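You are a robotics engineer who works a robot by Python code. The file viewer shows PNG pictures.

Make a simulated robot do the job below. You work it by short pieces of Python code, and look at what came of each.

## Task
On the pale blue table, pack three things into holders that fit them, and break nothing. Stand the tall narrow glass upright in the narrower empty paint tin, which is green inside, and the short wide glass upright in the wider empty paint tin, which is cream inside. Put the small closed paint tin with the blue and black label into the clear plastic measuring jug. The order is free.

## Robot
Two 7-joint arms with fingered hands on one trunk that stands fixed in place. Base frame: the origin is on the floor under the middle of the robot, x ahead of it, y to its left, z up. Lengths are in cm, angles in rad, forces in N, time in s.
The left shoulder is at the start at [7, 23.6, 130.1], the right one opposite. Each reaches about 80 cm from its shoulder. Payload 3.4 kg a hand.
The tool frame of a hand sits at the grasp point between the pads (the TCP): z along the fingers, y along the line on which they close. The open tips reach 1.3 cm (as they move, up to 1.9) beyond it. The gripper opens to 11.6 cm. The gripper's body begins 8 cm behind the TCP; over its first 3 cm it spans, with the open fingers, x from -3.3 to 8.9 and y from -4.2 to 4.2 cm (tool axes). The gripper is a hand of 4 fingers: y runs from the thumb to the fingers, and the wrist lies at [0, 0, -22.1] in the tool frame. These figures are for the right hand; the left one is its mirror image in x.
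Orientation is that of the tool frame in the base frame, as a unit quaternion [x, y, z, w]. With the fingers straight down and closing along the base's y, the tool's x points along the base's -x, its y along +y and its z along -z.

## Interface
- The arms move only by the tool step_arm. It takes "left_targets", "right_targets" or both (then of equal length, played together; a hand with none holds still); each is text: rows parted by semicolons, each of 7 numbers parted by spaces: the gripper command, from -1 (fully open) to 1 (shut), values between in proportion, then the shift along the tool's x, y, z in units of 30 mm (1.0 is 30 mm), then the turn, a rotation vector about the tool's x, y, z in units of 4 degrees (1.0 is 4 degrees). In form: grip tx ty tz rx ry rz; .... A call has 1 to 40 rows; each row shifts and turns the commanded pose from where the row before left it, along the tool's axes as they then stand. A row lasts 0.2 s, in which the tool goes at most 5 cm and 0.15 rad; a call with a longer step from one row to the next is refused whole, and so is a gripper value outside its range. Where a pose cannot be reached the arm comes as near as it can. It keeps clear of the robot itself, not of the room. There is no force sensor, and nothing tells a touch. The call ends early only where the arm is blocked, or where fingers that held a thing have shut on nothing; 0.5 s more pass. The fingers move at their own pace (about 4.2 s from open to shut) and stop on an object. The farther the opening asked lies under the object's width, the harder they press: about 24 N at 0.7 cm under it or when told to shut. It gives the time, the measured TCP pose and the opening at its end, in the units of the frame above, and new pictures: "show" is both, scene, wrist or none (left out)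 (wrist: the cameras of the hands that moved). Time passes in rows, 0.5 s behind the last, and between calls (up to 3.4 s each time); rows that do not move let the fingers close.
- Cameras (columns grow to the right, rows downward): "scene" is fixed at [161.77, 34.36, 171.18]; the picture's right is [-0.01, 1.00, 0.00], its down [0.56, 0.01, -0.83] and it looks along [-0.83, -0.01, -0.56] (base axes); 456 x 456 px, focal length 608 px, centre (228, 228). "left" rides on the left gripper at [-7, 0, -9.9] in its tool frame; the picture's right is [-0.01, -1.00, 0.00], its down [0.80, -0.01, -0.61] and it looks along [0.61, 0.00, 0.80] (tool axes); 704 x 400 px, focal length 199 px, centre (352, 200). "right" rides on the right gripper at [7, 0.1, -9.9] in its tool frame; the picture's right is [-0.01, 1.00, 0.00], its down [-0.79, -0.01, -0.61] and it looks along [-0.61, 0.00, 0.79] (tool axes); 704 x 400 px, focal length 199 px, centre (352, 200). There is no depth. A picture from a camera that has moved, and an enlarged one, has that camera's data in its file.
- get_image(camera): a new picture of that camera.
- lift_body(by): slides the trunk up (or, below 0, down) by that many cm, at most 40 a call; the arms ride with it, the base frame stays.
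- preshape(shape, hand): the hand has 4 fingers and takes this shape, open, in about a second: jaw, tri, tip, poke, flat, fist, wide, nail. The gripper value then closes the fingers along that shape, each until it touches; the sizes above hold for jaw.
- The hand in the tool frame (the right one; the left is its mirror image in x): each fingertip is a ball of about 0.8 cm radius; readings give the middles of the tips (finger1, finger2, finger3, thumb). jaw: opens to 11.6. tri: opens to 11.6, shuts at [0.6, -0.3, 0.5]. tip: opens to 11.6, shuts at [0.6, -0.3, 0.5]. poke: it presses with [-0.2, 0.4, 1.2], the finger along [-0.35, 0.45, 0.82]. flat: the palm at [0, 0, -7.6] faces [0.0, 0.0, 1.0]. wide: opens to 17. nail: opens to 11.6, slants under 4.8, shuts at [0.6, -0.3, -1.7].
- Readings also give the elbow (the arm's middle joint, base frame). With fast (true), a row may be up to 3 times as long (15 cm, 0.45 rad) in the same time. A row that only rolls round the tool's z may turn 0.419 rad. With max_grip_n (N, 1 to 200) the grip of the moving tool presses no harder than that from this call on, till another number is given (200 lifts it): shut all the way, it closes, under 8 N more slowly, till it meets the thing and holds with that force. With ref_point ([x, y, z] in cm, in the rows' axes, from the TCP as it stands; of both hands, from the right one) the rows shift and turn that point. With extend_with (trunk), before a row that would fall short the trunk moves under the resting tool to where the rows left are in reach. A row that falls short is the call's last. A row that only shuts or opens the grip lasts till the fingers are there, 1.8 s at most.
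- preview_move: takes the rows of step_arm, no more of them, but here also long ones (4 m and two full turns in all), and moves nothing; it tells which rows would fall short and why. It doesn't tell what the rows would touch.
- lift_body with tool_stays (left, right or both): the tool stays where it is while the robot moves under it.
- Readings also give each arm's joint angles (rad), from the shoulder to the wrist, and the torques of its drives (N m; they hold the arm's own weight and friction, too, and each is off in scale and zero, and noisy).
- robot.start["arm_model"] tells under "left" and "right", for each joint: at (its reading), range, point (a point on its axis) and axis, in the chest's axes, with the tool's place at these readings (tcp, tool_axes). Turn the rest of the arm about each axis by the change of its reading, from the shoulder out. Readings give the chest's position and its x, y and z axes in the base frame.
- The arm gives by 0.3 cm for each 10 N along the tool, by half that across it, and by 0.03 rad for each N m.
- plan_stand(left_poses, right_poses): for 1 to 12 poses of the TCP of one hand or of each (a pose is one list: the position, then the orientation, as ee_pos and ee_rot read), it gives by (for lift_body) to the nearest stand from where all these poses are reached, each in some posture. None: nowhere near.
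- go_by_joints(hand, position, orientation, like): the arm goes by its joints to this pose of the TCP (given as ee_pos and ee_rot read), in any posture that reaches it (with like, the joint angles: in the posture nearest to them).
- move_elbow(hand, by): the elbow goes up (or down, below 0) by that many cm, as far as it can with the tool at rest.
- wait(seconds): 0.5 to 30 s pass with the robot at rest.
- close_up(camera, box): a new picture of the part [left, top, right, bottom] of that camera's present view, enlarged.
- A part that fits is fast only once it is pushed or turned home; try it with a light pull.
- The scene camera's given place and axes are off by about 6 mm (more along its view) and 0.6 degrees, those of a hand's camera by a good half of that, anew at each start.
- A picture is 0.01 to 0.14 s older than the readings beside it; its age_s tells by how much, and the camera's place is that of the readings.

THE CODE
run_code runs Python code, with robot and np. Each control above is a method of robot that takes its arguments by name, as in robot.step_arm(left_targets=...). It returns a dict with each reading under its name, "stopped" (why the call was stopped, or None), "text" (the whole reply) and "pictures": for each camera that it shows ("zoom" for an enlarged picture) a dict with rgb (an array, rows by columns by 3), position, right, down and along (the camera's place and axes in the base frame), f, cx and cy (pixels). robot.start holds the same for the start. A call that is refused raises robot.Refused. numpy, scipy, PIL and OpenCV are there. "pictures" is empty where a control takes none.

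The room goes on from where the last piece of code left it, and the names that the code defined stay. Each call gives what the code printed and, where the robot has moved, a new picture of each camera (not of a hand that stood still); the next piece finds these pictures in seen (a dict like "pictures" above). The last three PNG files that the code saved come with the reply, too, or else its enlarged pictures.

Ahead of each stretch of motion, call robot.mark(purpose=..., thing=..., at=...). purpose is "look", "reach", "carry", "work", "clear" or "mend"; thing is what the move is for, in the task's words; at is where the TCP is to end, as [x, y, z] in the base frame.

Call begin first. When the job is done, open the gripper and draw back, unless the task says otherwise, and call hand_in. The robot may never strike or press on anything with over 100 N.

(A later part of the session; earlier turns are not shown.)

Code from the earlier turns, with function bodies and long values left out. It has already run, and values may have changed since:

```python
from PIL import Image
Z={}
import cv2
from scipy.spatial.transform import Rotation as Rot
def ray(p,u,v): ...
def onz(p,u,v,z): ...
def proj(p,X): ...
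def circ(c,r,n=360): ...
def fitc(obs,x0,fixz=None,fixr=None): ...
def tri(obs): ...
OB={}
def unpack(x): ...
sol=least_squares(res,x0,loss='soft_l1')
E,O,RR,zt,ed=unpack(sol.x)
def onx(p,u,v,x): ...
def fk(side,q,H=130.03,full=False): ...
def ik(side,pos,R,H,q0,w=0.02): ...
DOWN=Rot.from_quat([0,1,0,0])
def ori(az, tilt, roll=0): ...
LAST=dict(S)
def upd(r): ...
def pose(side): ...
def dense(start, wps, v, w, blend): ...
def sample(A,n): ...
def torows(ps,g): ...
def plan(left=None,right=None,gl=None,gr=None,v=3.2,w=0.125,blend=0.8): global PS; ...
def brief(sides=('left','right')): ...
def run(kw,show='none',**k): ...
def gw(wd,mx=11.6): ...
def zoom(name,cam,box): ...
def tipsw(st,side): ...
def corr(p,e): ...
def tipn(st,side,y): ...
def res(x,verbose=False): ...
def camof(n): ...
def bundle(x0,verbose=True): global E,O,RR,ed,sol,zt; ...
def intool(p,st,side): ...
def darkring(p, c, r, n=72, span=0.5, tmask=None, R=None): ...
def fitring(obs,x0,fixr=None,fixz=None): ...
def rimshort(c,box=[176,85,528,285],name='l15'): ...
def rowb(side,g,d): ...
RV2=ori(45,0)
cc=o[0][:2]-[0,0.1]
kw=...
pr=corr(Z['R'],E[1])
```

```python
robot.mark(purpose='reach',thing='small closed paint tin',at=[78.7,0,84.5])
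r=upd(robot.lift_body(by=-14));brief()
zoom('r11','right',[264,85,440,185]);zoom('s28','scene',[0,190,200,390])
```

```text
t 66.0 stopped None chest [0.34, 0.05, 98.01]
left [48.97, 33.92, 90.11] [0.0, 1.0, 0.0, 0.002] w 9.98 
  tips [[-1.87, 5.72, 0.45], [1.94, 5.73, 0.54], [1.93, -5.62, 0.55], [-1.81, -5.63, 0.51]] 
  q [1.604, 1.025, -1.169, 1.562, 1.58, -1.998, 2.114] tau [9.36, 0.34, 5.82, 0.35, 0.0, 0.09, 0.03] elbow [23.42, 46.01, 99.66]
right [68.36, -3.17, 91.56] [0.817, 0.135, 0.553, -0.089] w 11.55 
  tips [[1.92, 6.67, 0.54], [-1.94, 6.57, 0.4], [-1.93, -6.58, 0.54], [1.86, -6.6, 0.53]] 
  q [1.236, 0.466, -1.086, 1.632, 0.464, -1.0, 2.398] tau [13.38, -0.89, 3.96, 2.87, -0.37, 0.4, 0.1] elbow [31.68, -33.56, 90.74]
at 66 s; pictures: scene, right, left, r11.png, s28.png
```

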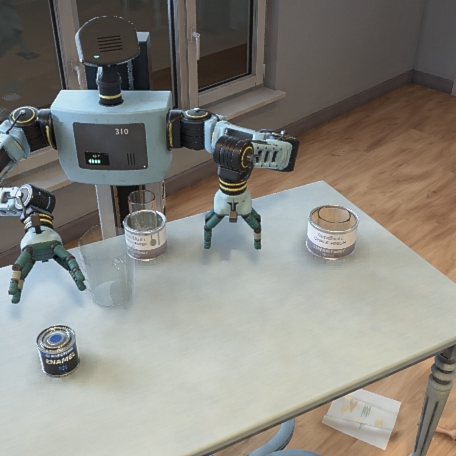

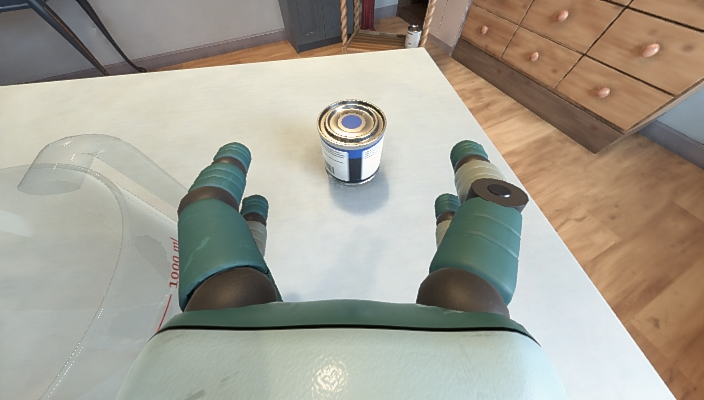

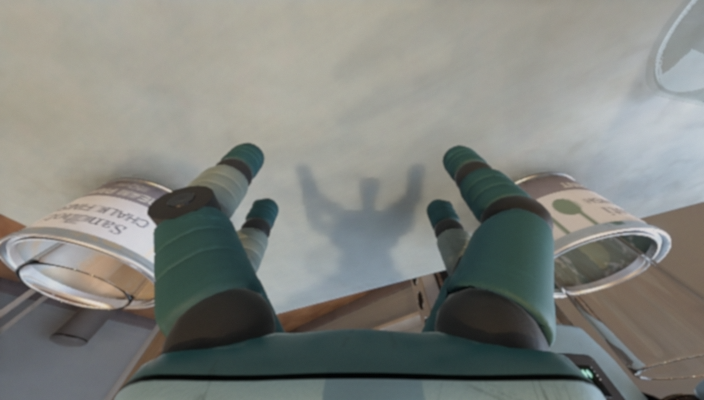

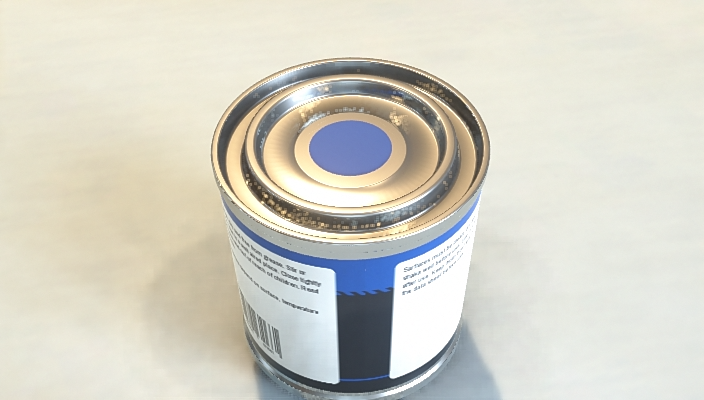

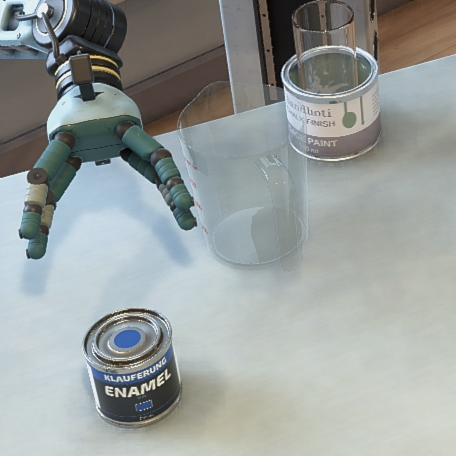

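```python
Z['R4']=seen['right']
OB['en_top']['r10']=[(220,158),(488,155),(355,43),(355,266),(262,77),(448,77)]
OB['en_top']['r11']=[(210,152),(491,150),(350,57),(350,243),(255,84),(447,84)]
OB['en_bot']['R4']=[(353,186)];OB['en_bot']['r10']=[(360,366),(300,348),(420,346)]
OB['jug_top']['R4']=[(126,225),(108,305),(50,397),(110,181)]
bundle(sol.x,False)
p=corr(Z['r11'],E[1]);print(fitring([(p,OB['en_top']['r11'])],[79,0,87.6,3.7],fixr=3.72))
RE=ori(18.2,70,180);ge=np.array([*O['en'][:2],84.35])-0.5*RE.apply([0,0,1])
kw=plan(right=[(ge,RE)],gr=lambda t:gw(11.6-2.0*t),v=2.4)
print(robot.preview_move(**kw)['text'])
def simarm(side,ps,H,q=None,step=1):
    q=np.array(LAST[side+'_joint angles']) if q is None else q
    for p_,R_ in ps[::step]:
        q,e=ik(side,p_,R_,H,q);J=fk(side,q,H,full=True)[2];print(p_.round(1),q.round(2),round(e,2),'el',J[3].round(1),'wr',J[5].round(1))
    return q
q=simarm('right',PS['right'],98,step=2)
RX=ori(65,70,180);X=np.array([51.0,-6.6]);gx=np.array([*X,84.35])-0.5*RX.apply([0,0,1])
print('carry');q=simarm('right',sample(dense((ge,RE),[(ge+[-1,-1,2.5],RE),([64,-8.5,87],ori(40,70,180)),(gx+[0,0,2.5],RX),(gx,RX)],3,.125,.8),10),98,q)
```

```text
[[ 0.181  0.628 -0.724 -0.004 -0.003 -0.004]
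 [ 0.271  0.198 -0.176 -0.014 -0.006 -0.002]
 [-0.25  -0.018  0.532 -0.    -0.     0.002]]
{'g': array([40.123, 12.429, 89.141]), 'c': array([38.017, 58.646, 89.173]), 'tall': array([35.277, 32.474, 95.523]), 'short': array([56.738, 68.993, 89.812]), 'en': array([78.862,  0.155, 87.694]), 'jug': array([57.527,  6.885, 95.132])}
{'g_in': 4.27, 'g_out': 5.09, 'c_in': 5.22, 'c_out': 6.08, 'tall_top': 3.21, 'short_top': 4.02, 'en_top': 3.69, 'jug_top': 5.94, 'c_bot': 6.02, 'g_bot': 5.09, 'tall_bot': 2.98, 'short_bot': 3.47, 'en_bot': 3.66, 'jug_bot': 4.89}
80.60389933441594 [ 0.486 32.38   2.062 51.134  0.316  0.799]
(array([79.1 ,  0.31, 87.49,  3.7 ]), np.float64(0.03), 6)
every row is in reach
right fingertips at the last pose, as now bent (base frame): [[81.5, -6.0, 86.1], [80.3, -6.4, 82.5], [76.2, 6.1, 82.5], [77.4, 6.5, 86.1]]
[68.4 -3.2 91.6] [ 1.24  0.45 -1.09  1.61  0.46 -0.99  2.4 ] 0.0 el [ 31.7 -33.2  90.9] wr [48.9 -9.7 99.8]
[69.2 -2.9 91. ] [ 1.24  0.43 -1.1   1.56  0.45 -0.96  2.39] 0.0 el [ 31.8 -32.7  90.7] wr [49.7 -9.4 99.2]
[72.5 -1.9 88.7] [ 1.23  0.34 -1.12  1.37  0.41 -0.84  2.37] 0.0 el [ 32.5 -30.2  90.4] wr [52.9 -8.4 96.6]
[76.1 -0.7 86.1] [ 1.25  0.21 -1.14  1.1   0.4  -0.69  2.34] 0.0 el [ 33.2 -26.7  90.4] wr [56.4 -7.2 93.9]
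[78.3 -0.  84.6] [ 1.27  0.11 -1.15  0.88  0.41 -0.57  2.31] 0.0 el [ 33.5 -23.9  90.9] wr [58.5 -6.5 92.2]
carry
[78.4  0.  84.5] [ 1.27  0.1  -1.16  0.87  0.41 -0.56  2.31] 0.0 el [ 33.5 -23.7  90.9] wr [58.6 -6.5 92.1]
[78.2 -0.2 85. ] [ 1.27  0.12 -1.15  0.9   0.41 -0.58  2.31] 0.0 el [ 33.5 -24.2  91. ] wr [58.4 -6.7 92.6]
[76.4 -1.5 86.6] [ 1.26  0.24 -1.15  1.1   0.47 -0.64  2.28] 0.0 el [ 33.1 -27.6  90.8] wr [56.8 -8.7 94.2]
[72.8 -3.6 87. ] [ 1.22  0.44 -1.16  1.36  0.59 -0.64  2.22] 0.0 el [ 31.6 -32.8  90.3] wr [ 54.  -12.6  94.6]
[68.9 -5.7 87. ] [ 1.2   0.63 -1.18  1.56  0.76 -0.59  2.11] 0.0 el [ 29.4 -37.6  90.5] wr [ 51.3 -16.7  94.6]
[65.1 -7.7 87. ] [ 1.2   0.81 -1.21  1.72  0.97 -0.51  1.95] 0.0 el [ 26.8 -41.5  91.5] wr [ 48.7 -20.6  94.6]
[60.9 -8.1 87. ] [ 1.2   0.94 -1.22  1.84  1.26 -0.45  1.69] 0.0 el [ 24.4 -44.   92.2] wr [ 46.4 -23.1  94.6]
[56.5 -7.7 87. ] [ 1.13  1.02 -1.17  1.93  1.56 -0.46  1.37] 0.0 el [ 22.4 -45.5  92.1] wr [ 44.3 -24.5  94.6]
[52.5 -7.2 86.7] [ 1.04  1.08 -1.09  2.    1.8  -0.51  1.1 ] 0.0 el [ 20.7 -46.5  91.6] wr [ 42.7 -25.6  94.2]
[50.9 -7.  85.1] [ 0.97  1.1  -1.06  2.02  1.89 -0.51  0.97] 0.0 el [ 19.9 -46.8  90.9] wr [ 42.  -25.9  92.6]
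[50.8 -7.  84.5] [ 0.96  1.09 -1.06  2.02  1.89 -0.51  0.95] 0.0 el [ 19.8 -46.7  90.7] wr [ 42.  -25.9  92.1]
at 66 s; pictures: scene
```

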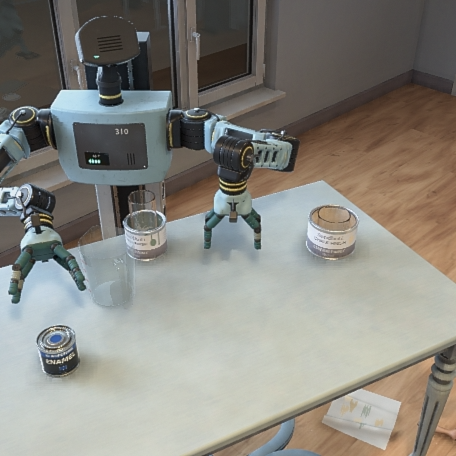

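```python
ge=np.array([78.95,0.2,84.3])-0.5*RE.apply([0,0,1])
kw=plan(right=[(ge,RE)],gr=lambda t:gw(11.6-2.0*t),v=2.4)
kw['right_targets']+='; 1 0 0 0 0 0 0'
robot.mark(purpose='reach',thing='small closed paint tin',at=list(ge))
r=run(kw,max_grip_n=24)
zoom('r12','right',[176,85,528,285]);zoom('s29','scene',[0,270,130,400])
```

```text
t 70.0 stopped None chest [0.37, 0.09, 97.99]
right [78.48, -0.26, 84.29] [0.81, 0.13, 0.565, -0.092] w 6.54 
  tips [[1.89, 4.12, 0.51], [-1.94, 4.08, 0.53], [-1.95, -4.12, 0.56], [1.88, -4.19, 0.45]] 
  q [1.26, 0.115, -1.147, 0.899, 0.405, -0.574, 2.306] tau [15.48, -1.57, 2.77, 3.48, -0.24, 0.52, 0.17] elbow [33.62, -24.29, 90.53]
at 70 s; pictures: scene, right, r12.png, s29.png
```

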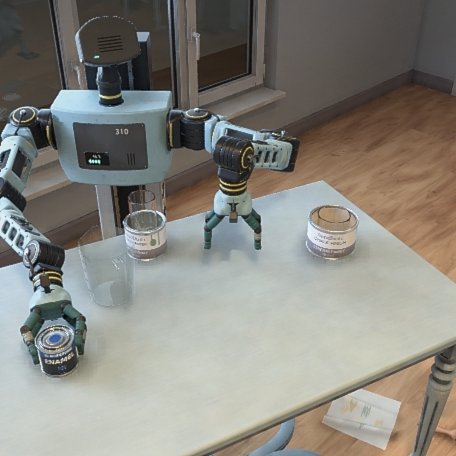

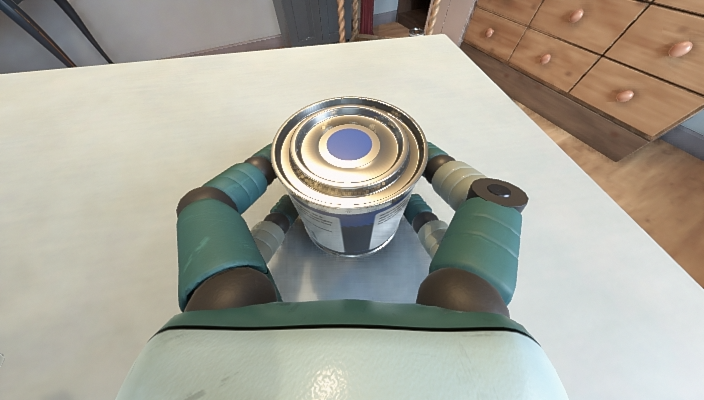

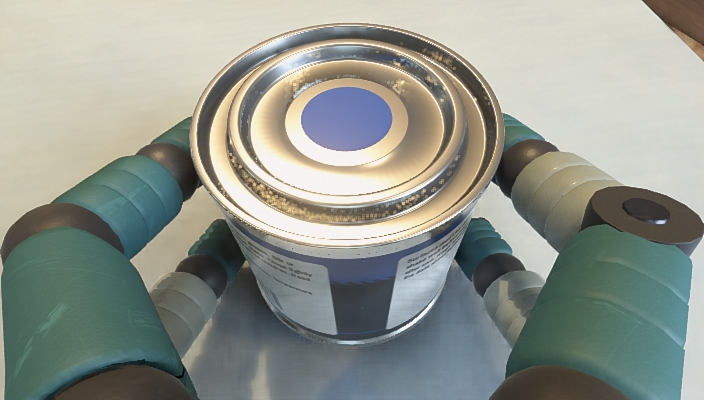

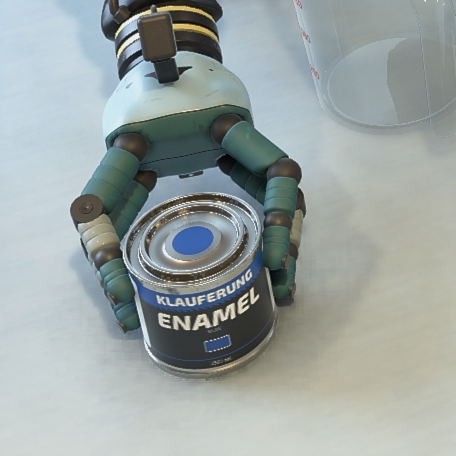

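```python
G5=dict(LAST)
p=corr(Z['r12'],E[1]);o=fitring([(p,[(189,135),(505,132),(345,22),(347,247),(238,54),(453,52)])],[79,0,87.6,3.7],fixr=3.69);print(o,o[0][:3]-LAST['right_ee_pos'])
H2=115
J0=np.array([57.55,6.9,86.9])
RJ=ori(65,75,180);gj=J0-0.5*RJ.apply([0,0,1])
def tiltR(a,az=110): return Rot.from_rotvec(np.radians(a)*np.array([-np.sin(np.radians(az)),np.cos(np.radians(az)),0]))
J1=np.array([57.0,6.0,91.0]);T=tiltR(58);ax=T.apply([0,0,1]);print('axis',ax)
RJ1=T*RJ;gj1=J1-0.5*RJ1.apply([0,0,1])
q=np.array([0.96,1.09,-1.06,2.02,1.89,-0.51,0.95]);back=gx-8*RX.apply([0,0,1])
print('R back');q=simarm('right',[(back,RX)],98,q);q=simarm('right',[(back,RX)],106,q);q=simarm('right',[(back,RX)],H2,q)
print('R jug');q=simarm('right',sample(dense((back,RX),[(gj,RJ),(gj1,RJ1)],3,.125,.8),10),H2,q)
LX=ori(-45,0);LI=T*ori(-80,0)
tl=J1+ax*(95.13-86.9+1.4)
st=(np.array([49,34,90.1+H2-98]),DOWN)
print('L');q=simarm('left',sample(dense(st,[([48,8,104],ori(-25,12)),([*X,99],LX),([*X,87.1],LX),([*X,96],LX),([52,0,110],ori(-55,20)),(tl+9*ax,LI),(tl,LI)],3,.125,.8),24),H2)
```

```text
(array([78.86, -0.13, 87.74,  3.7 ]), np.float64(0.021), 6) [0.38 0.13 3.45]
axis [-0.29   0.797  0.53 ]
R back
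[ 47.6 -13.8  87.3] [ 0.86  1.38 -0.92  2.12  2.27 -0.57  0.66] 0.0 el [ 13.7 -50.   94.5] wr [ 38.8 -32.7  94.8]
[ 47.6 -13.8  87.3] [ 0.67  1.32 -0.95  2.05  2.34 -0.48  0.38] 0.0 el [ 13.9 -49.5  99.9] wr [ 38.8 -32.7  94.8]
[ 47.6 -13.8  87.3] [ 0.45  1.17 -0.92  1.88  2.41 -0.48  0.08] 0.0 el [ 14.1 -47.9 104.3] wr [ 38.8 -32.7  94.8]
R jug
[ 47.6 -13.8  87.3] [ 0.45  1.17 -0.92  1.88  2.41 -0.48  0.08] 0.0 el [ 14.1 -47.9 104.3] wr [ 38.8 -32.7  94.8]
[ 48.2 -12.7  87.2] [ 0.49  1.13 -0.95  1.86  2.38 -0.46  0.12] 0.0 el [ 14.9 -47.4 103.7] wr [ 39.4 -31.6  94.7]
[50.4 -8.1 87.2] [ 0.63  0.99 -1.07  1.8   2.25 -0.4   0.24] 0.0 el [ 18.1 -45.1 101.9] wr [ 41.5 -27.1  94.2]
[52.8 -3.  87.1] [ 0.74  0.82 -1.18  1.69  2.17 -0.34  0.33] 0.0 el [ 21.7 -41.8 100.6] wr [ 43.9 -22.1  93.7]
[55.3  2.1 87.1] [ 0.82  0.64 -1.24  1.54  2.13 -0.31  0.36] 0.0 el [ 24.8 -37.8  99.7] wr [ 46.3 -17.2  93.2]
[57.1  6.  87.3] [ 0.94  0.52 -1.35  1.43  2.07 -0.25  0.45] 0.0 el [ 27.6 -34.7 100.7] wr [ 47.9 -13.1  93.9]
[57.2  6.3 88.2] [ 0.98  0.51 -1.32  1.52  1.29 -0.38  1.11] 0.0 el [ 28.3 -34.5 101.5] wr [ 47.4 -11.1  97.7]
[57.   6.1 89.2] [ 1.03  0.49 -1.31  1.61  0.95 -0.61  1.32] 0.0 el [ 29.2 -34.  102.6] wr [ 46.4  -8.8 101.6]
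[56.9  6.  90.2] [ 1.12  0.44 -1.35  1.66  0.8  -0.83  1.39] 0.0 el [ 30.6 -32.8 104.3] wr [ 45.1  -6.  104.7]
[56.7  5.9 91.1] [ 1.21  0.38 -1.41  1.67  0.72 -1.02  1.39] 0.0 el [ 31.8 -31.1 106.1] wr [ 43.9  -3.1 106.8]
[56.7  5.8 91.4] [ 1.23  0.36 -1.42  1.67  0.7  -1.06  1.39] 0.0 el [ 32.1 -30.6 106.5] wr [ 43.6  -2.3 107.2]
L
[ 49.   34.  107.1] [ 1.64  1.02 -1.23  1.53  1.6  -1.98  2.1 ] 0.0 el [ 23.5  45.5 117.2] wr [ 49.   34.  129.2]
[ 49.   33.1 107. ] [ 1.64  1.01 -1.23  1.55  1.6  -1.97  2.11] 0.0 el [ 23.6  45.4 117.1] wr [ 48.8  33.1 129.1]
[ 48.8  29.  106.5] [ 1.63  0.97 -1.22  1.64  1.61 -1.92  2.17] 0.0 el [ 24.4  44.7 116.9] wr [ 47.9  29.2 128.6]
[ 48.6  24.  105.9] [ 1.61  0.91 -1.22  1.72  1.61 -1.87  2.22] 0.0 el [ 25.8  43.5 116.8] wr [ 46.9  24.5 128. ]
[ 48.4  19.  105.3] [ 1.6   0.82 -1.23  1.77  1.59 -1.82  2.27] 0.0 el [ 27.5  41.8 116.6] wr [ 45.9  19.9 127.3]
[ 48.2  14.1 104.7] [ 1.6   0.72 -1.25  1.79  1.56 -1.78  2.3 ] 0.0 el [ 29.3  39.5 116.5] wr [ 45.   15.4 126.6]
[ 48.1   9.1 104. ] [ 1.6   0.6  -1.27  1.77  1.52 -1.73  2.31] 0.0 el [ 31.1  36.7 116.5] wr [ 44.3  10.9 125.8]
[ 48.7   4.4 102.8] [ 1.6   0.43 -1.31  1.64  1.51 -1.72  2.24] 0.0 el [ 32.9  32.4 116.4] wr [ 45.7   6.  124.6]
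[ 49.7  -0.3 101.2] [ 1.6   0.23 -1.35  1.41  1.51 -1.73  2.11] 0.0 el [ 34.2  27.1 116.4] wr [ 48.    0.8 123.2]
[50.6 -4.7 99.4] [ 1.6   0.01 -1.39  1.13  1.5  -1.73  1.94] 0.0 el [ 34.3  21.2 116.3] wr [ 50.1  -4.3 121.6]
[51.  -6.6 95.8] [ 1.55 -0.08 -1.43  0.99  1.48 -1.68  1.85] 0.0 el [ 33.9  18.5 114.9] wr [ 51.   -6.5 118. ]
[51.  -6.6 90.9] [ 1.47 -0.08 -1.48  0.99  1.43 -1.6   1.85] 0.0 el [ 33.8  18.6 112.6] wr [ 51.   -6.6 113.1]
[51.  -6.6 89.1] [ 1.44 -0.08 -1.5   0.98  1.42 -1.57  1.85] 0.0 el [ 33.7  18.5 111.7] wr [ 51.   -6.6 111.2]
[51.  -6.6 93.2] [ 1.51 -0.08 -1.46  1.    1.45 -1.64  1.85] 0.0 el [ 33.9  18.7 113.7] wr [ 51.   -6.5 115.4]
[51.2 -5.6 98. ] [ 1.57 -0.   -1.4   1.11  1.48 -1.67  1.86] 0.0 el [ 34.3  20.8 115.6] wr [ 50.4  -4.7 120.1]
[ 51.5  -3.5 102.5] [ 1.61  0.14 -1.32  1.28  1.5  -1.67  1.84] 0.0 el [ 34.3  24.8 116.8] wr [ 49.3  -0.7 124.3]
[ 51.8  -1.4 106.9] [ 1.64  0.27 -1.25  1.4   1.53 -1.65  1.78] 0.0 el [ 33.9  28.2 117.8] wr [ 48.3   3.5 128.3]
[ 51.9   1.7 109. ] [ 1.61  0.43 -1.17  1.55  1.54 -1.59  1.7 ] 0.0 el [ 32.8  32.7 117.1] wr [ 47.2   8.8 129.4]
[ 51.9   6.1 107.3] [ 1.47  0.68 -1.1   1.75  1.56 -1.44  1.55] 0.0 el [ 29.9  38.7 114. ] wr [ 46.1  16.  126.3]
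[ 51.8  10.7 105.3] [ 1.31  0.91 -1.02  1.86  1.64 -1.26  1.3 ] 0.0 el [ 25.4  43.7 111.6] wr [ 45.4  23.3 122.4]
[ 51.7  15.3 103.3] [ 1.12  1.1  -0.94  1.88  1.82 -1.09  0.96] 0.0 el [ 20.7  46.9 110.2] wr [ 45.   30.3 118.1]
[ 51.7  19.1 101.3] [ 0.94  1.2  -0.86  1.81  2.06 -1.01  0.57] 0.0 el [ 17.6  48.4 109.5] wr [ 45.2  36.2 113.8]
[52.7 17.7 98.8] [ 0.89  1.14 -0.87  1.75  2.07 -0.95  0.47] 0.0 el [ 18.5  47.5 108. ] wr [ 46.3  35.3 110.5]
[53.9 14.4 96.6] [ 0.9   1.03 -0.93  1.72  1.98 -0.9   0.51] 0.0 el [ 20.5  46.  106.5] wr [ 47.5  32.  108.3]
[54.2 13.7 96.1] [ 0.9   1.01 -0.94  1.71  1.96 -0.89  0.52] 0.0 el [ 20.9  45.6 106.1] wr [ 47.8  31.3 107.8]
at 70 s; pictures: none, as the robot has not moved
```

```python
gx=np.array([*X,84.2])-0.5*RX.apply([0,0,1])
kw=plan(right=[(ge+[-1,-1,2.3],RE,1.5),([64,-8.5,87],ori(40,70,180)),(gx+[0.6,-0.1,2.2],RX),(gx,RX,0.7)])
pv=robot.preview_move(**kw)['text'];print(pv)
if pv.startswith('every'):
    robot.mark(purpose='carry',thing='small closed paint tin',at=list(gx))
    r=run(kw)
    zoom('r13','right',[176,85,528,285]);zoom('s30','scene',[0,200,140,340])
```

```text
every row is in reach
right fingertips at the last pose, as now bent (base frame): [[55.0, -7.5, 86.0], [54.4, -8.6, 82.5], [47.0, -5.1, 82.4], [47.5, -4.1, 86.0]]
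t 73.9 stopped None chest [0.3, 0.03, 98.08]
right [51.0, -6.91, 84.5] [0.692, 0.438, 0.486, -0.305] w 6.53 
  tips [[1.92, 3.95, 0.49], [-1.94, 4.08, 0.53], [-1.95, -4.12, 0.56], [1.88, -4.19, 0.45]] 
  q [1.021, 1.117, -1.145, 2.039, 1.902, -0.459, 0.951] tau [9.41, 2.51, 4.75, 1.76, 0.51, 0.51, -0.02] elbow [19.78, -47.08, 91.53]
at 74 s; pictures: scene, right, r13.png, s30.png
```

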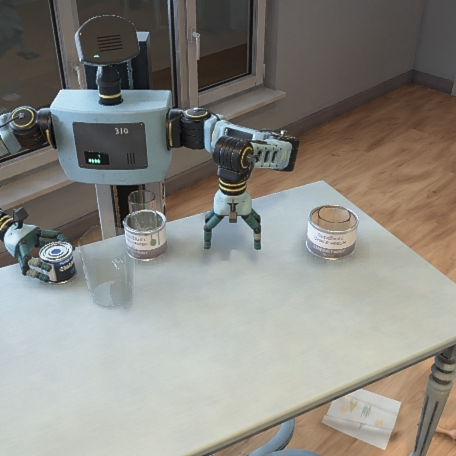

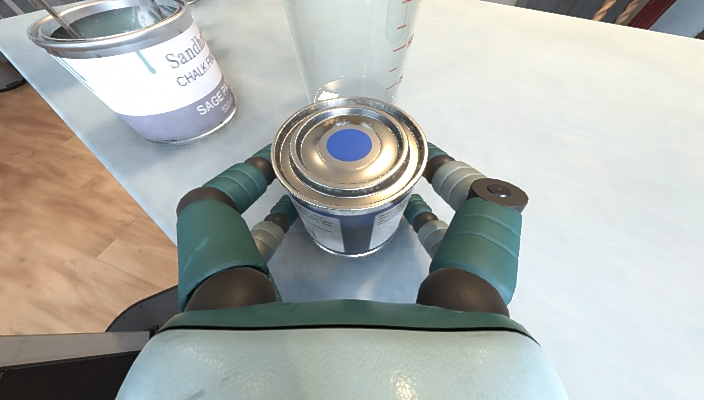

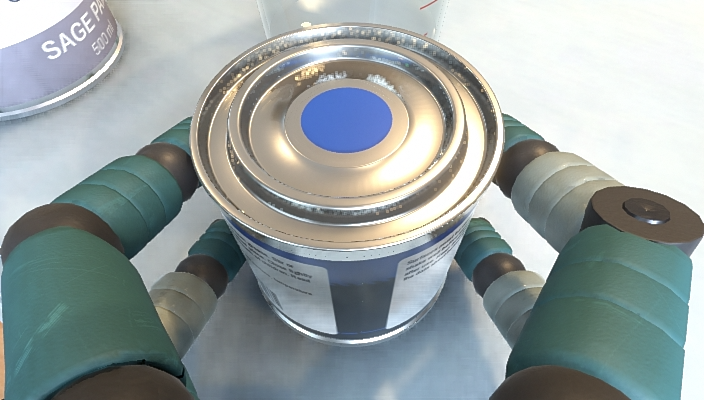

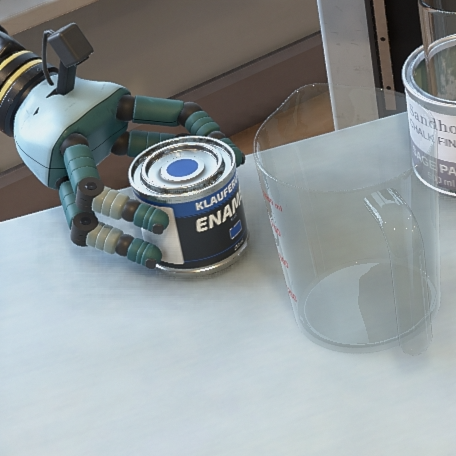

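```python
p0,R0=pose('right');back=np.array([47.6,-14.0,87.2])
head=rowb('right',1,[0,0,-0.2])+'; %.4f 0 0 0 0 0 0'%gw(9.5)
LAST['right_ee_pos']=list(p0+[0,0,-0.2]);kw=plan(right=[(back,RJ)],gr=-1,v=2.6);LAST['right_ee_pos']=list(p0)
kw['right_targets']=head+'; '+kw['right_targets']
pv=robot.preview_move(**kw)['text'];print(pv)
if pv.startswith('every'):
    robot.mark(purpose='clear',thing='small closed paint tin',at=list(back))
    r=run(kw)
    robot.mark(purpose='reach',thing='small closed paint tin',at=[*X,87.1])
    r=upd(robot.preshape(shape='wide',hand='right'))
    r=upd(robot.lift_body(by=19,tool_stays='right'));brief()
    zoom('r14','right',[176,0,528,200]);zoom('s31','scene',[0,200,140,340])
```

```text
every row is in reach
right fingertips at the last pose, as now bent (base frame): [[51.5, -14.6, 88.8], [51.2, -15.6, 85.1], [43.7, -12.1, 85.1], [44.1, -11.3, 88.8]]
t 77.5 stopped None chest [0.25, -0.0, 98.08]
right [47.45, -13.8, 87.13] [0.669, 0.426, 0.511, -0.33] w 11.49 
  tips [[1.87, 6.65, 0.55], [-1.93, 6.58, 0.47], [-1.9, -6.51, 0.54], [1.94, -6.6, 0.43]] 
  q [0.73, 1.396, -0.852, 2.124, 2.47, -0.51, 0.436] tau [7.99, 3.53, 3.74, 1.77, 0.49, 0.13, 0.17] elbow [12.96, -50.3, 94.22]
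t 81.7 stopped None chest [0.29, 0.03, 117.09]
left [48.91, 33.87, 108.9] [0.0, 1.0, 0.001, 0.002] w 9.98 
  tips [[-1.87, 5.72, 0.45], [1.94, 5.73, 0.54], [1.93, -5.62, 0.55], [-1.81, -5.63, 0.51]] 
  q [1.6, 1.025, -1.169, 1.56, 1.578, -1.995, 2.112] tau [10.16, -0.49, 6.36, -0.09, 0.05, -0.07, 0.04] elbow [23.34, 45.58, 118.56]
right [47.47, -13.81, 86.91] [0.669, 0.426, 0.512, -0.33] w 16.76 
  tips [[1.9, 9.21, -1.17], [-1.88, 9.45, -1.36], [-1.96, -9.18, -1.18], [1.88, -9.37, -1.27]] 
  q [0.372, 1.11, -0.906, 1.785, 2.655, -0.522, -0.23] tau [7.33, 4.88, 3.56, 3.5, 0.55, -0.37, 0.15] elbow [13.84, -46.91, 104.38]
at 82 s; pictures: scene, right, left, r14.png, s31.png
```

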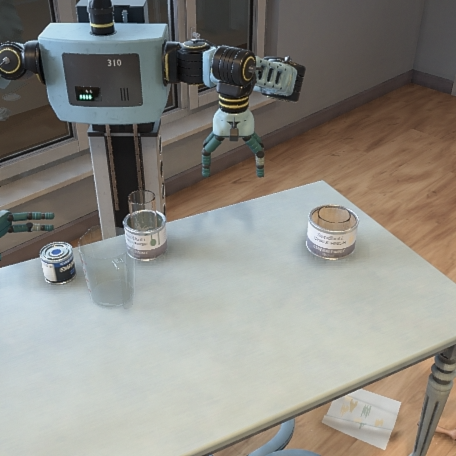

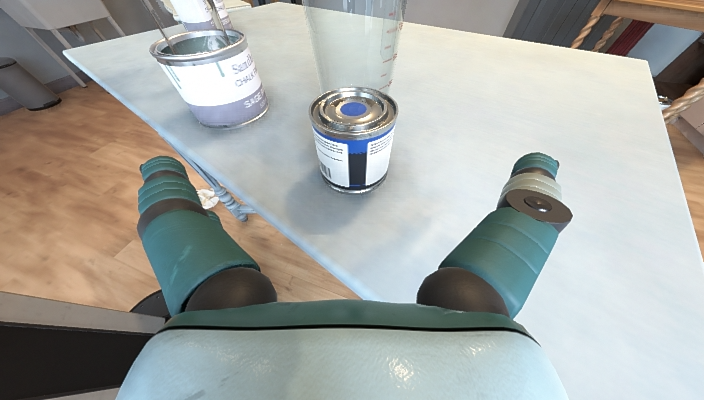

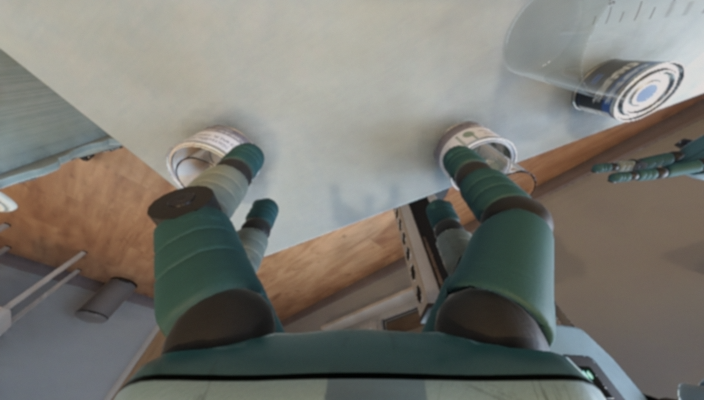

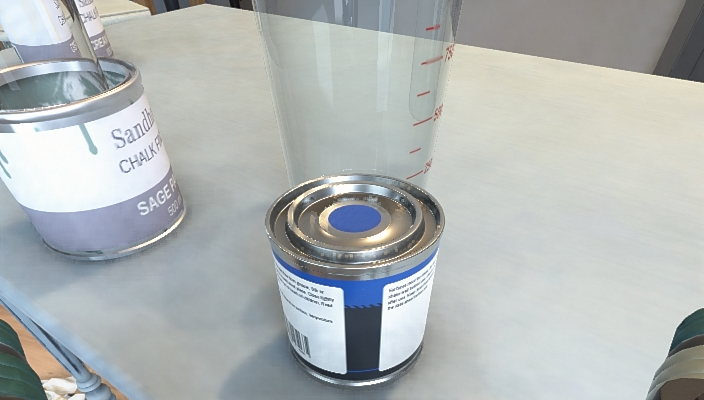

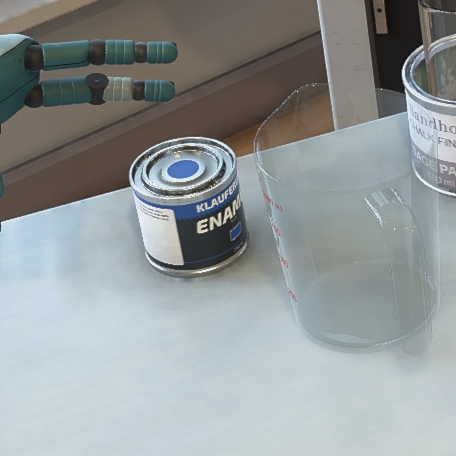

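```python
Z['R5']=seen['right'];Z['L5']=seen['left']
o=fitring([(corr(Z['r14'],E[1]),[(264,222),(447,220),(355,174),(355,267)]),(corr(Z['s31'],E[0]),[(128,174),(238,159),(186,136)])],[51,-6.5,87.7,3.7],fixz=87.7);print(o)
X=o[0][:2];LX=ori(-50,0)
kw=plan(left=[([48.5,7,105],ori(-30,10),4.0),([X[0],X[1]+.2,101],LX),([*X,92.5],LX,2.4)],gl=gw(9.0))
pv=robot.preview_move(**kw)['text'];print(pv)
for p_,R_ in PS['left'][6:]:print(p_)
if pv.startswith('every') and np.linalg.norm(X-[51.1,-6.5])<.6:
    robot.mark(purpose='reach',thing='small closed paint tin',at=[*X,87.0])
    r=run(kw)
    zoom('l27','left',[176,45,528,245]);zoom('s32','scene',[0,130,200,330])
```

```text
(array([51.04, -6.72, 87.7 ,  3.72]), np.float64(0.134), 7)
every row is in reach
left fingertips at the last pose, as now bent (base frame): [[56.5, -4.3, 92.1], [54.1, -1.4, 92.1], [45.3, -8.8, 92.1], [47.7, -11.6, 92.1]]
[ 48.664  17.742 106.559]
[ 48.606  13.967 106.011]
[ 48.576  10.234 105.45 ]
[ 48.722   6.768 104.799]
[ 49.131   3.701 104.015]
[ 49.662   0.817 103.171]
[ 50.2    -2.051 102.321]
[ 50.686  -4.64  101.328]
[50.97  -6.176 99.798]
[51.039 -6.59  97.695]
[51.04  -6.651 95.43 ]
[51.04  -6.695 93.55 ]
[51.04  -6.717 92.648]
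[51.04 -6.72 92.5 ]
t 86.6 stopped None chest [0.33, -0.11, 117.17]
left [50.86, -6.47, 92.68] [0.422, 0.907, -0.001, -0.003] w 8.89 
  tips [[-1.89, 5.27, 0.48], [1.91, 5.29, 0.47], [1.93, -5.3, 0.49], [-1.75, -5.32, 0.47]] 
  q [1.489, -0.056, -1.52, 1.035, 1.475, -1.576, 1.789] tau [12.12, -0.04, 5.64, 0.45, 0.1, -0.06, 0.03] elbow [33.91, 19.2, 115.36]
at 87 s; pictures: scene, left, l27.png, s32.png
```

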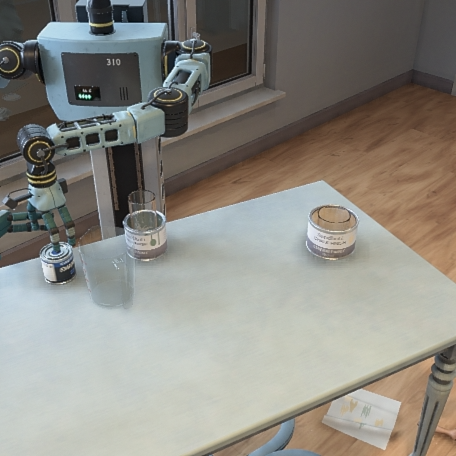

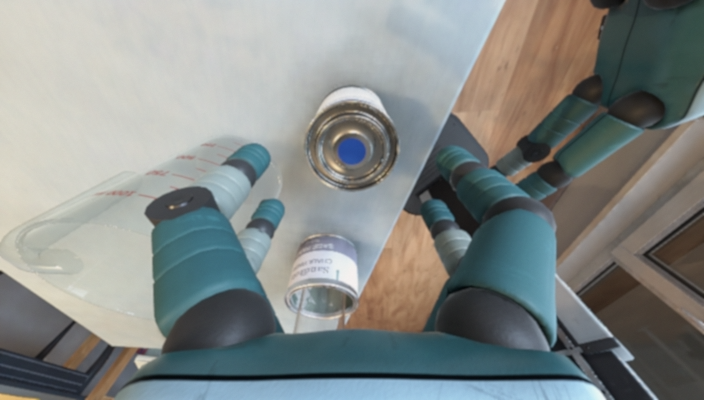

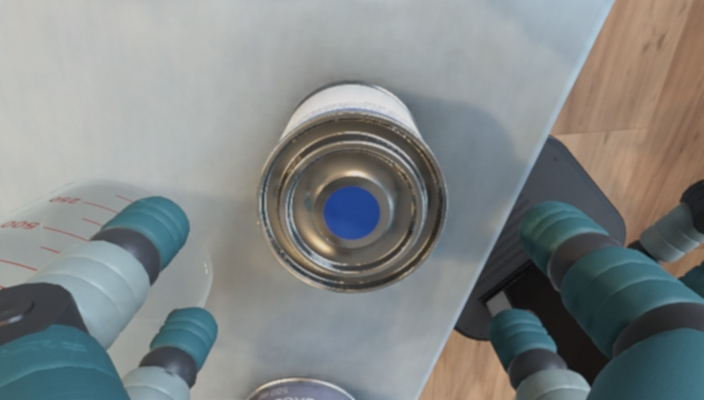

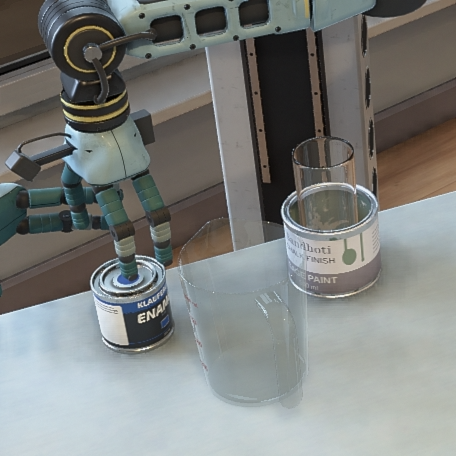

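```python
Z['L6']=seen['left']
o=fitring([(corr(Z['l27'],E[2]),[(256,203),(449,203),(352,112),(352,294),(284,267),(421,267)])],[51,-6.5,87.7,3.7],fixr=3.69);print(o)
X=o[0][:2]
if np.linalg.norm(X-[51.05,-6.6])<.5:
    kw=plan(left=[([*X,87.05],LX)],gl=lambda t:gw(9.0-.8*t),v=1.8)
    kw['left_targets']+='; 1 0 0 0 0 0 0'
    robot.mark(purpose='reach',thing='small closed paint tin',at=[*X,87.05])
    r=run(kw,max_grip_n=24)
    zoom('l28','left',[176,85,528,285]);zoom('s33','scene',[0,190,140,330])
def sdcyl(Pt,c,a,h,r0,r1):
    d=Pt-c;z=d@a;rad=np.linalg.norm(d-np.outer(z,a),axis=1)-(r0+(r1-r0)*np.clip(z/h,0,1));dz=np.maximum(-z,z-h)
    return np.where((rad>0)&(dz>0),np.hypot(rad,dz),np.maximum(rad,dz))
def handsph(side,ty,tin=False):
    s=[];sx=1 if side=='right' else -1;ky=5.5 if ty<6.7 else 5.5+(ty-6.6)*.4
    for x in(-1.9,1.9):
        for y in(-1,1):
            for t in np.linspace(0,1,5):
                s.append([x,y*(2.65+(ky-2.65)*t),-7.8+3.7*t,1.1]);s.append([x,y*(ky+(ty-ky)*t),-4.1+4.6*t,.9])
    for z in(-9.3,-11):
        for x in(-1.6,1.6):
            for y in(-2.5,0,2.5):s.append([x,y,z,1.8])
    s+=[[0,0,-14,3.3],[0,0,-17,3.6],[0,0,-22.1,5.5],[7.6*sx,0,-10.6,1.8],[-4.2*sx,0,-10,1.3]]
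    if tin:
        for a in np.linspace(0,6.283,24,endpoint=False):
            for z in(-.6,3,6.45):s.append([3.7*np.cos(a),3.7*np.sin(a),z,0])
    return np.array(s)
UP=np.array([0,0,1.])
OBS={'jug':(np.array([57.55,6.9,80.6]),UP,14.55,4.9,5.95),'spout':(np.array([52.9,4.1,92.5]),UP,2.7,.8,1.9),'handle':(np.array([64.8,11.3,83]),UP,11.5,1.4,1.4),'glass':(np.array([40.2,12.4,80.6]),UP,15.4,3.2,3.2),'green':(np.array([40.1,12.4,80.6]),UP,8.6,5.1,5.1)}
def clear(side,ps,ty,tin=False,obs=None):
    s=handsph(side,ty,tin);out={}
    for k,o in (obs or OBS).items():
        d=[(sdcyl(R_.apply(s[:,:3])+p_,*o)-s[:,3]).min() for p_,R_ in ps];out[k]=(round(float(min(d)),1),int(np.argmin(d)))
    out['table']=round(float(min((R_.apply(s[:,:3])[:,2]+p_[2]-s[:,3]).min() for p_,R_ in ps)-80.6),1)
    return out
def handhand(pl,pr,tyl,tyr,tin=True):
    a=handsph('left',tyl,tin);b=handsph('right',tyr);d=[]
    for (p1,R1),(p2,R2) in zip(pl,pr):
        A=R1.apply(a[:,:3])+p1;B=R2.apply(b[:,:3])+p2
        d.append((np.linalg.norm(A[:,None]-B[None],axis=2)-a[:,3,None]-b[None,:,3]).min())
    return round(float(min(d)),1),int(np.argmin(d))
pr0,Rr0=pose('right')
Lw=[([*X,95],LX,2.5),([52,-2,106],ori(-55,12)),([51.5,13,106],ori(-65,38)),(tl+10*ax,LI)]
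prej=gj-6*RJ.apply([0,0,1])
kw=plan(left=Lw);n=len(PS['left'])-1;PL=PS['left']
PR=[(pr0,Rr0)]*9+sample(dense((pr0,Rr0),[(prej,RJ)],2,.125,.8),n-9)
kw['right_targets']=torows(PR,lambda t:gw(17-3*np.clip((t-.4)/.5,0,1),17))
print(n,clear('left',PL,3.7,True),clear('right',PR,9.3),handhand(PL,PR,3.7,9.3))
print(robot.preview_move(**kw)['text'])
```

```text
(array([51.09, -6.66, 87.72,  3.7 ]), np.float64(0.005), 6)
t 90.0 stopped None chest [0.33, -0.13, 117.17]
left [51.21, -6.7, 86.99] [0.422, 0.907, 0.001, -0.001] w 5.71 
  tips [[-1.88, 3.61, 0.46], [1.89, 3.78, 0.5], [1.94, -3.8, 0.42], [-1.93, -3.6, 0.47]] 
  q [1.389, -0.091, -1.564, 0.956, 1.407, -1.487, 1.754] tau [12.91, -1.15, 5.59, 0.37, -0.05, 0.01, 0.01] elbow [33.3, 18.37, 112.35]
19 {'jug': (2.3, 3), 'spout': (2.8, 8), 'handle': (8.8, 15), 'glass': (6.7, 16), 'green': (8.9, 19), 'table': -0.1} {'jug': (4.2, 19), 'spout': (4.3, 19), 'handle': (10.9, 19), 'glass': (5.1, 19), 'green': (3.4, 19), 'table': 3.5} (4.8, 0)
every row is in reach
left fingertips at the last pose, as now bent (base frame): [[54.9, 21.1, 103.1], [55.1, 23.2, 100.0], [47.8, 21.4, 98.9], [48.0, 19.4, 102.1]]
right fingertips at the last pose, as now bent (base frame): [[63.0, -3.2, 90.9], [62.7, -4.2, 87.2], [45.9, 3.7, 87.1], [46.1, 4.6, 90.8]]
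at 90 s; pictures: scene, left, l28.png, s33.png
```

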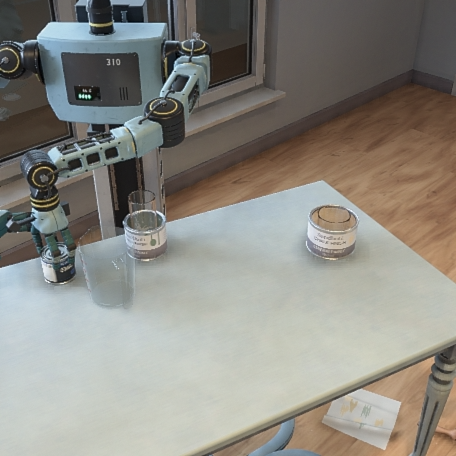

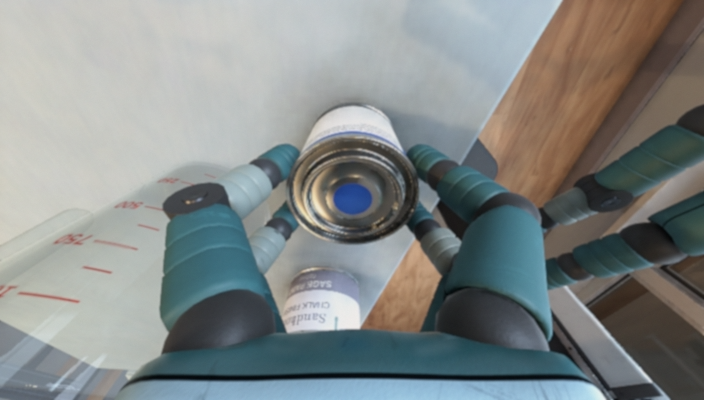

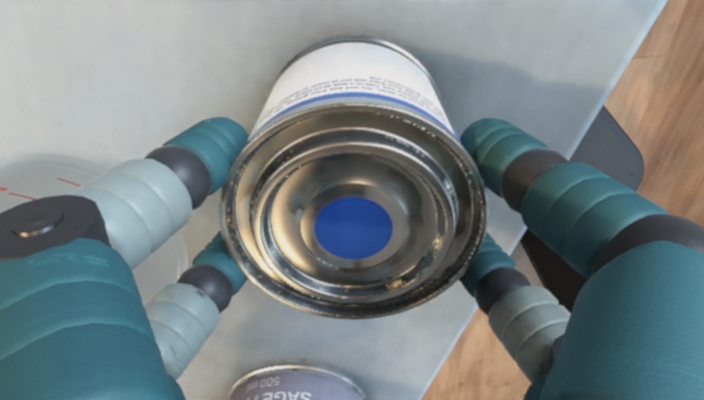

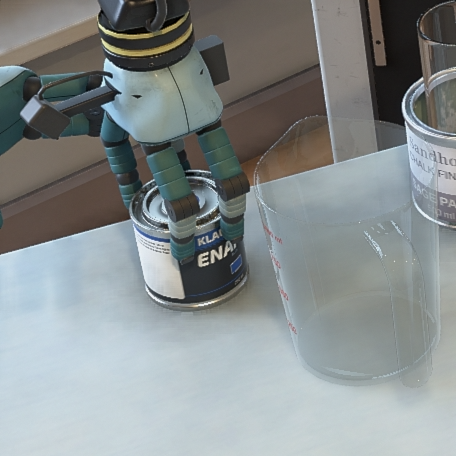

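```python
robot.mark(purpose='carry',thing='small closed paint tin',at=list(tl+10*ax))
r=run(kw)
zoom('l29','left',[176,85,528,285]);zoom('r15','right',[136,0,568,245]);zoom('s34','scene',[0,130,220,350])
```

```text
t 95.2 stopped None chest [0.43, 0.11, 117.14]
left [51.4, 21.6, 101.37] [0.562, 0.67, -0.244, 0.419] w 5.71 
  tips [[-1.89, 3.63, 0.31], [1.87, 3.76, 0.4], [1.94, -3.8, 0.42], [-1.93, -3.6, 0.47]] 
  q [0.908, 1.286, -0.923, 1.775, 2.232, -0.962, 0.342] tau [8.97, 4.28, 8.37, 1.08, 1.03, 0.65, 0.05] elbow [16.0, 49.14, 112.65]
right [55.03, 1.12, 88.85] [0.668, 0.426, 0.514, -0.329] w 14.06 
  tips [[1.92, 7.9, -0.38], [-1.89, 7.82, -0.27], [-1.87, -7.87, -0.26], [1.92, -7.81, -0.28]] 
  q [0.737, 0.656, -1.154, 1.557, 2.155, -0.335, 0.284] tau [10.78, 1.49, 3.58, 3.6, 0.45, -0.08, 0.13] elbow [23.6, -38.1, 100.64]
at 95 s; pictures: scene, right, left, l29.png, r15.png, s34.png
```

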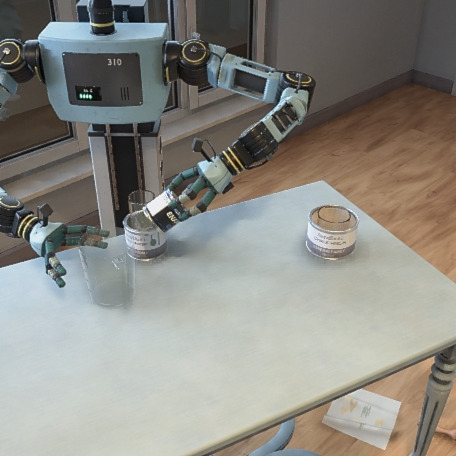

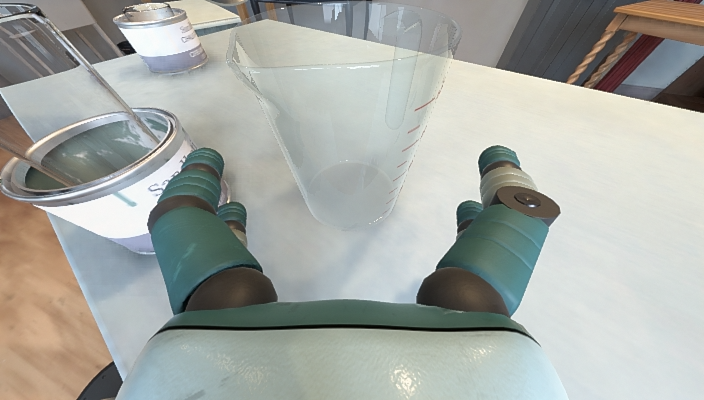

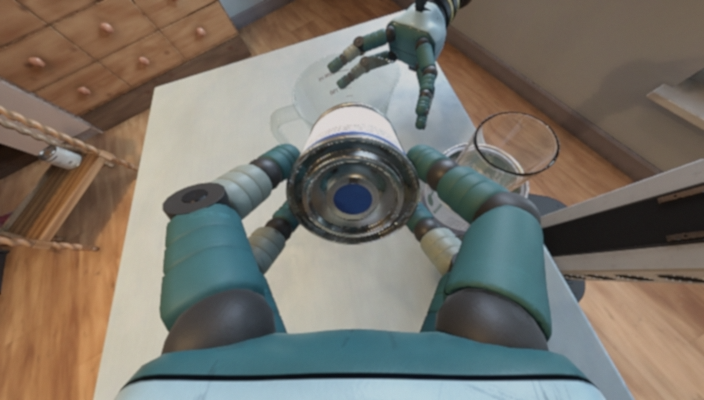

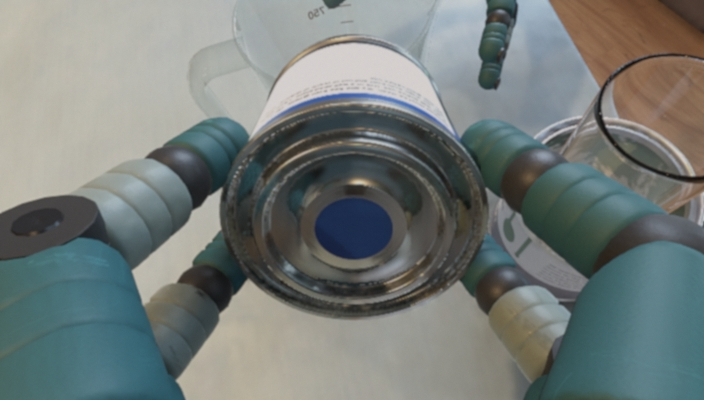

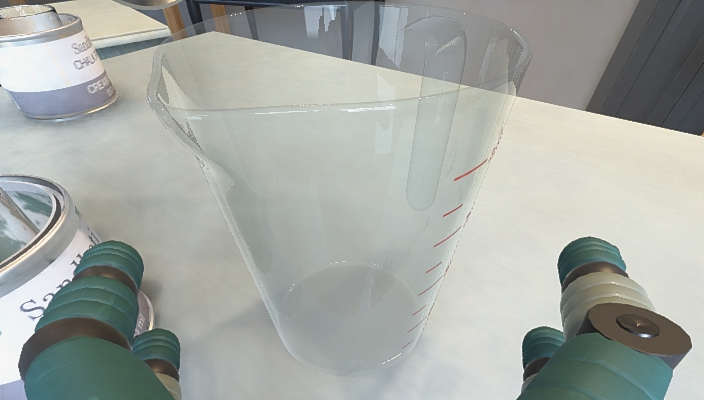

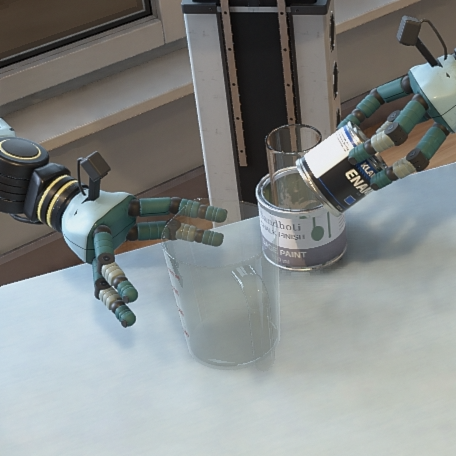

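```python
def overlay(name,curves,out=None):
    p=corr(Z[name],E[camof(name)]);im=Z[name]['rgb'].copy()
    for C_,col in curves:
        for u,v in proj(p,C_):
            if np.isfinite(u) and abs(u)<2000 and abs(v)<2000:cv2.circle(im,(int(u),int(v)),1,col,-1)
    Image.fromarray(im).save(out or 'ov_'+name+'.png')
JT=circ([57.53,6.89,95.13],5.94,60);JB=circ([57.53,6.89,80.7],4.89,48)
overlay('r15',[(JT,(255,0,0)),(JB,(0,0,255))]);overlay('l29',[(JT,(255,0,0)),(JB,(0,0,255))])
kw=plan(right=[(gj,RJ)],gr=lambda t:gw(14-1.2*t,17),v=1.8)
print(clear('right',PS['right'],7.2));print(robot.preview_move(**kw)['text'])
```

```text
{'jug': (0.2, 7), 'spout': (1.2, 7), 'handle': (4.7, 7), 'glass': (6.8, 4), 'green': (5.0, 4), 'table': 3.6}
every row is in reach
right fingertips at the last pose, as now bent (base frame): [[64.5, 3.5, 88.8], [64.0, 2.6, 85.2], [49.9, 9.3, 85.1], [50.3, 10.2, 88.7]]
at 95 s; pictures: scene, ov_r15.png, ov_l29.png
```

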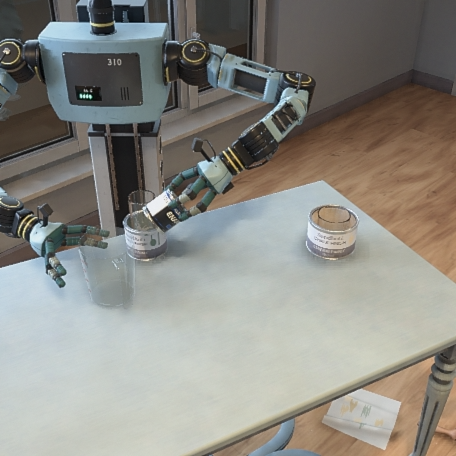

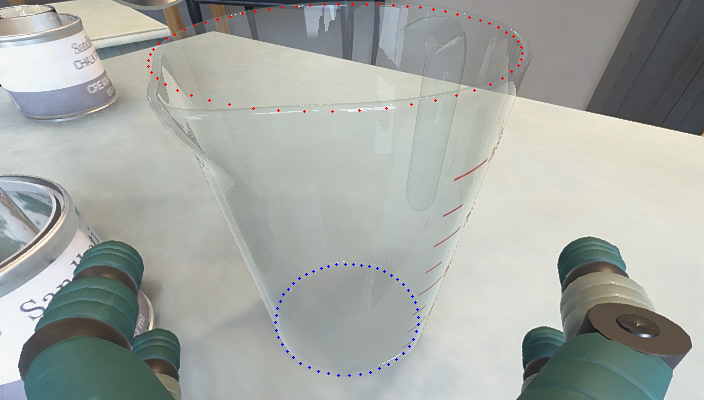

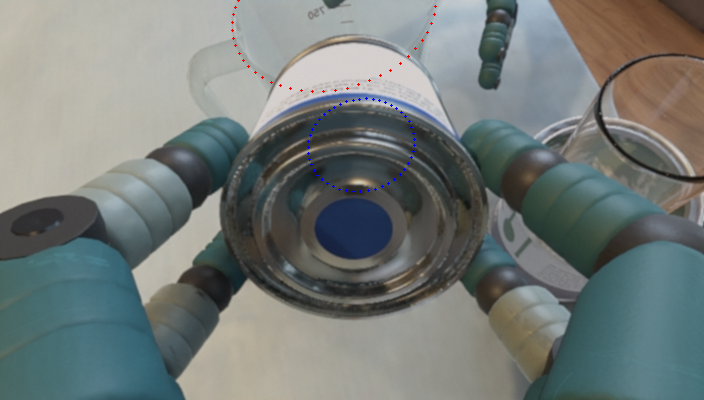

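```python
J0=np.array([57.62,6.85,86.9]);gj=J0-0.5*RJ.apply([0,0,1])
kw=plan(right=[(gj,RJ)],gr=lambda t:gw(14-1.5*t,17),v=1.8)
kw['right_targets']+='; 1 0 0 0 0 0 0'
robot.mark(purpose='reach',thing='clear plastic measuring jug',at=list(gj))
r=run(kw,max_grip_n=22)
G6=dict(LAST)
zoom('r16','right',[0,0,704,400]);zoom('s35','scene',[20,180,170,330]);zoom('l30','left',[220,20,484,170])
JT=circ([57.58,6.87,95.13],5.94,60);JB=circ([57.58,6.87,80.7],4.89,48)
for n_ in('r16','s35','l30'):overlay(n_,[(JT,(255,0,0)),(JB,(0,0,255))])
```

```text
t 97.8 stopped None chest [0.29, 0.1, 117.13]
right [57.27, 6.59, 86.76] [0.671, 0.426, 0.513, -0.325] w 11.03 
  tips [[1.86, 6.38, 0.34], [-1.95, 5.95, 0.62], [-1.93, -5.88, 0.63], [1.88, -6.39, 0.5]] 
  q [0.796, 0.445, -1.21, 1.339, 2.15, -0.312, 0.255] tau [12.05, -1.19, 3.23, 3.21, 0.41, -0.07, 0.06] elbow [26.34, -32.99, 99.68]
at 98 s; pictures: scene, right, ov_r16.png, ov_s35.png, ov_l30.png
```

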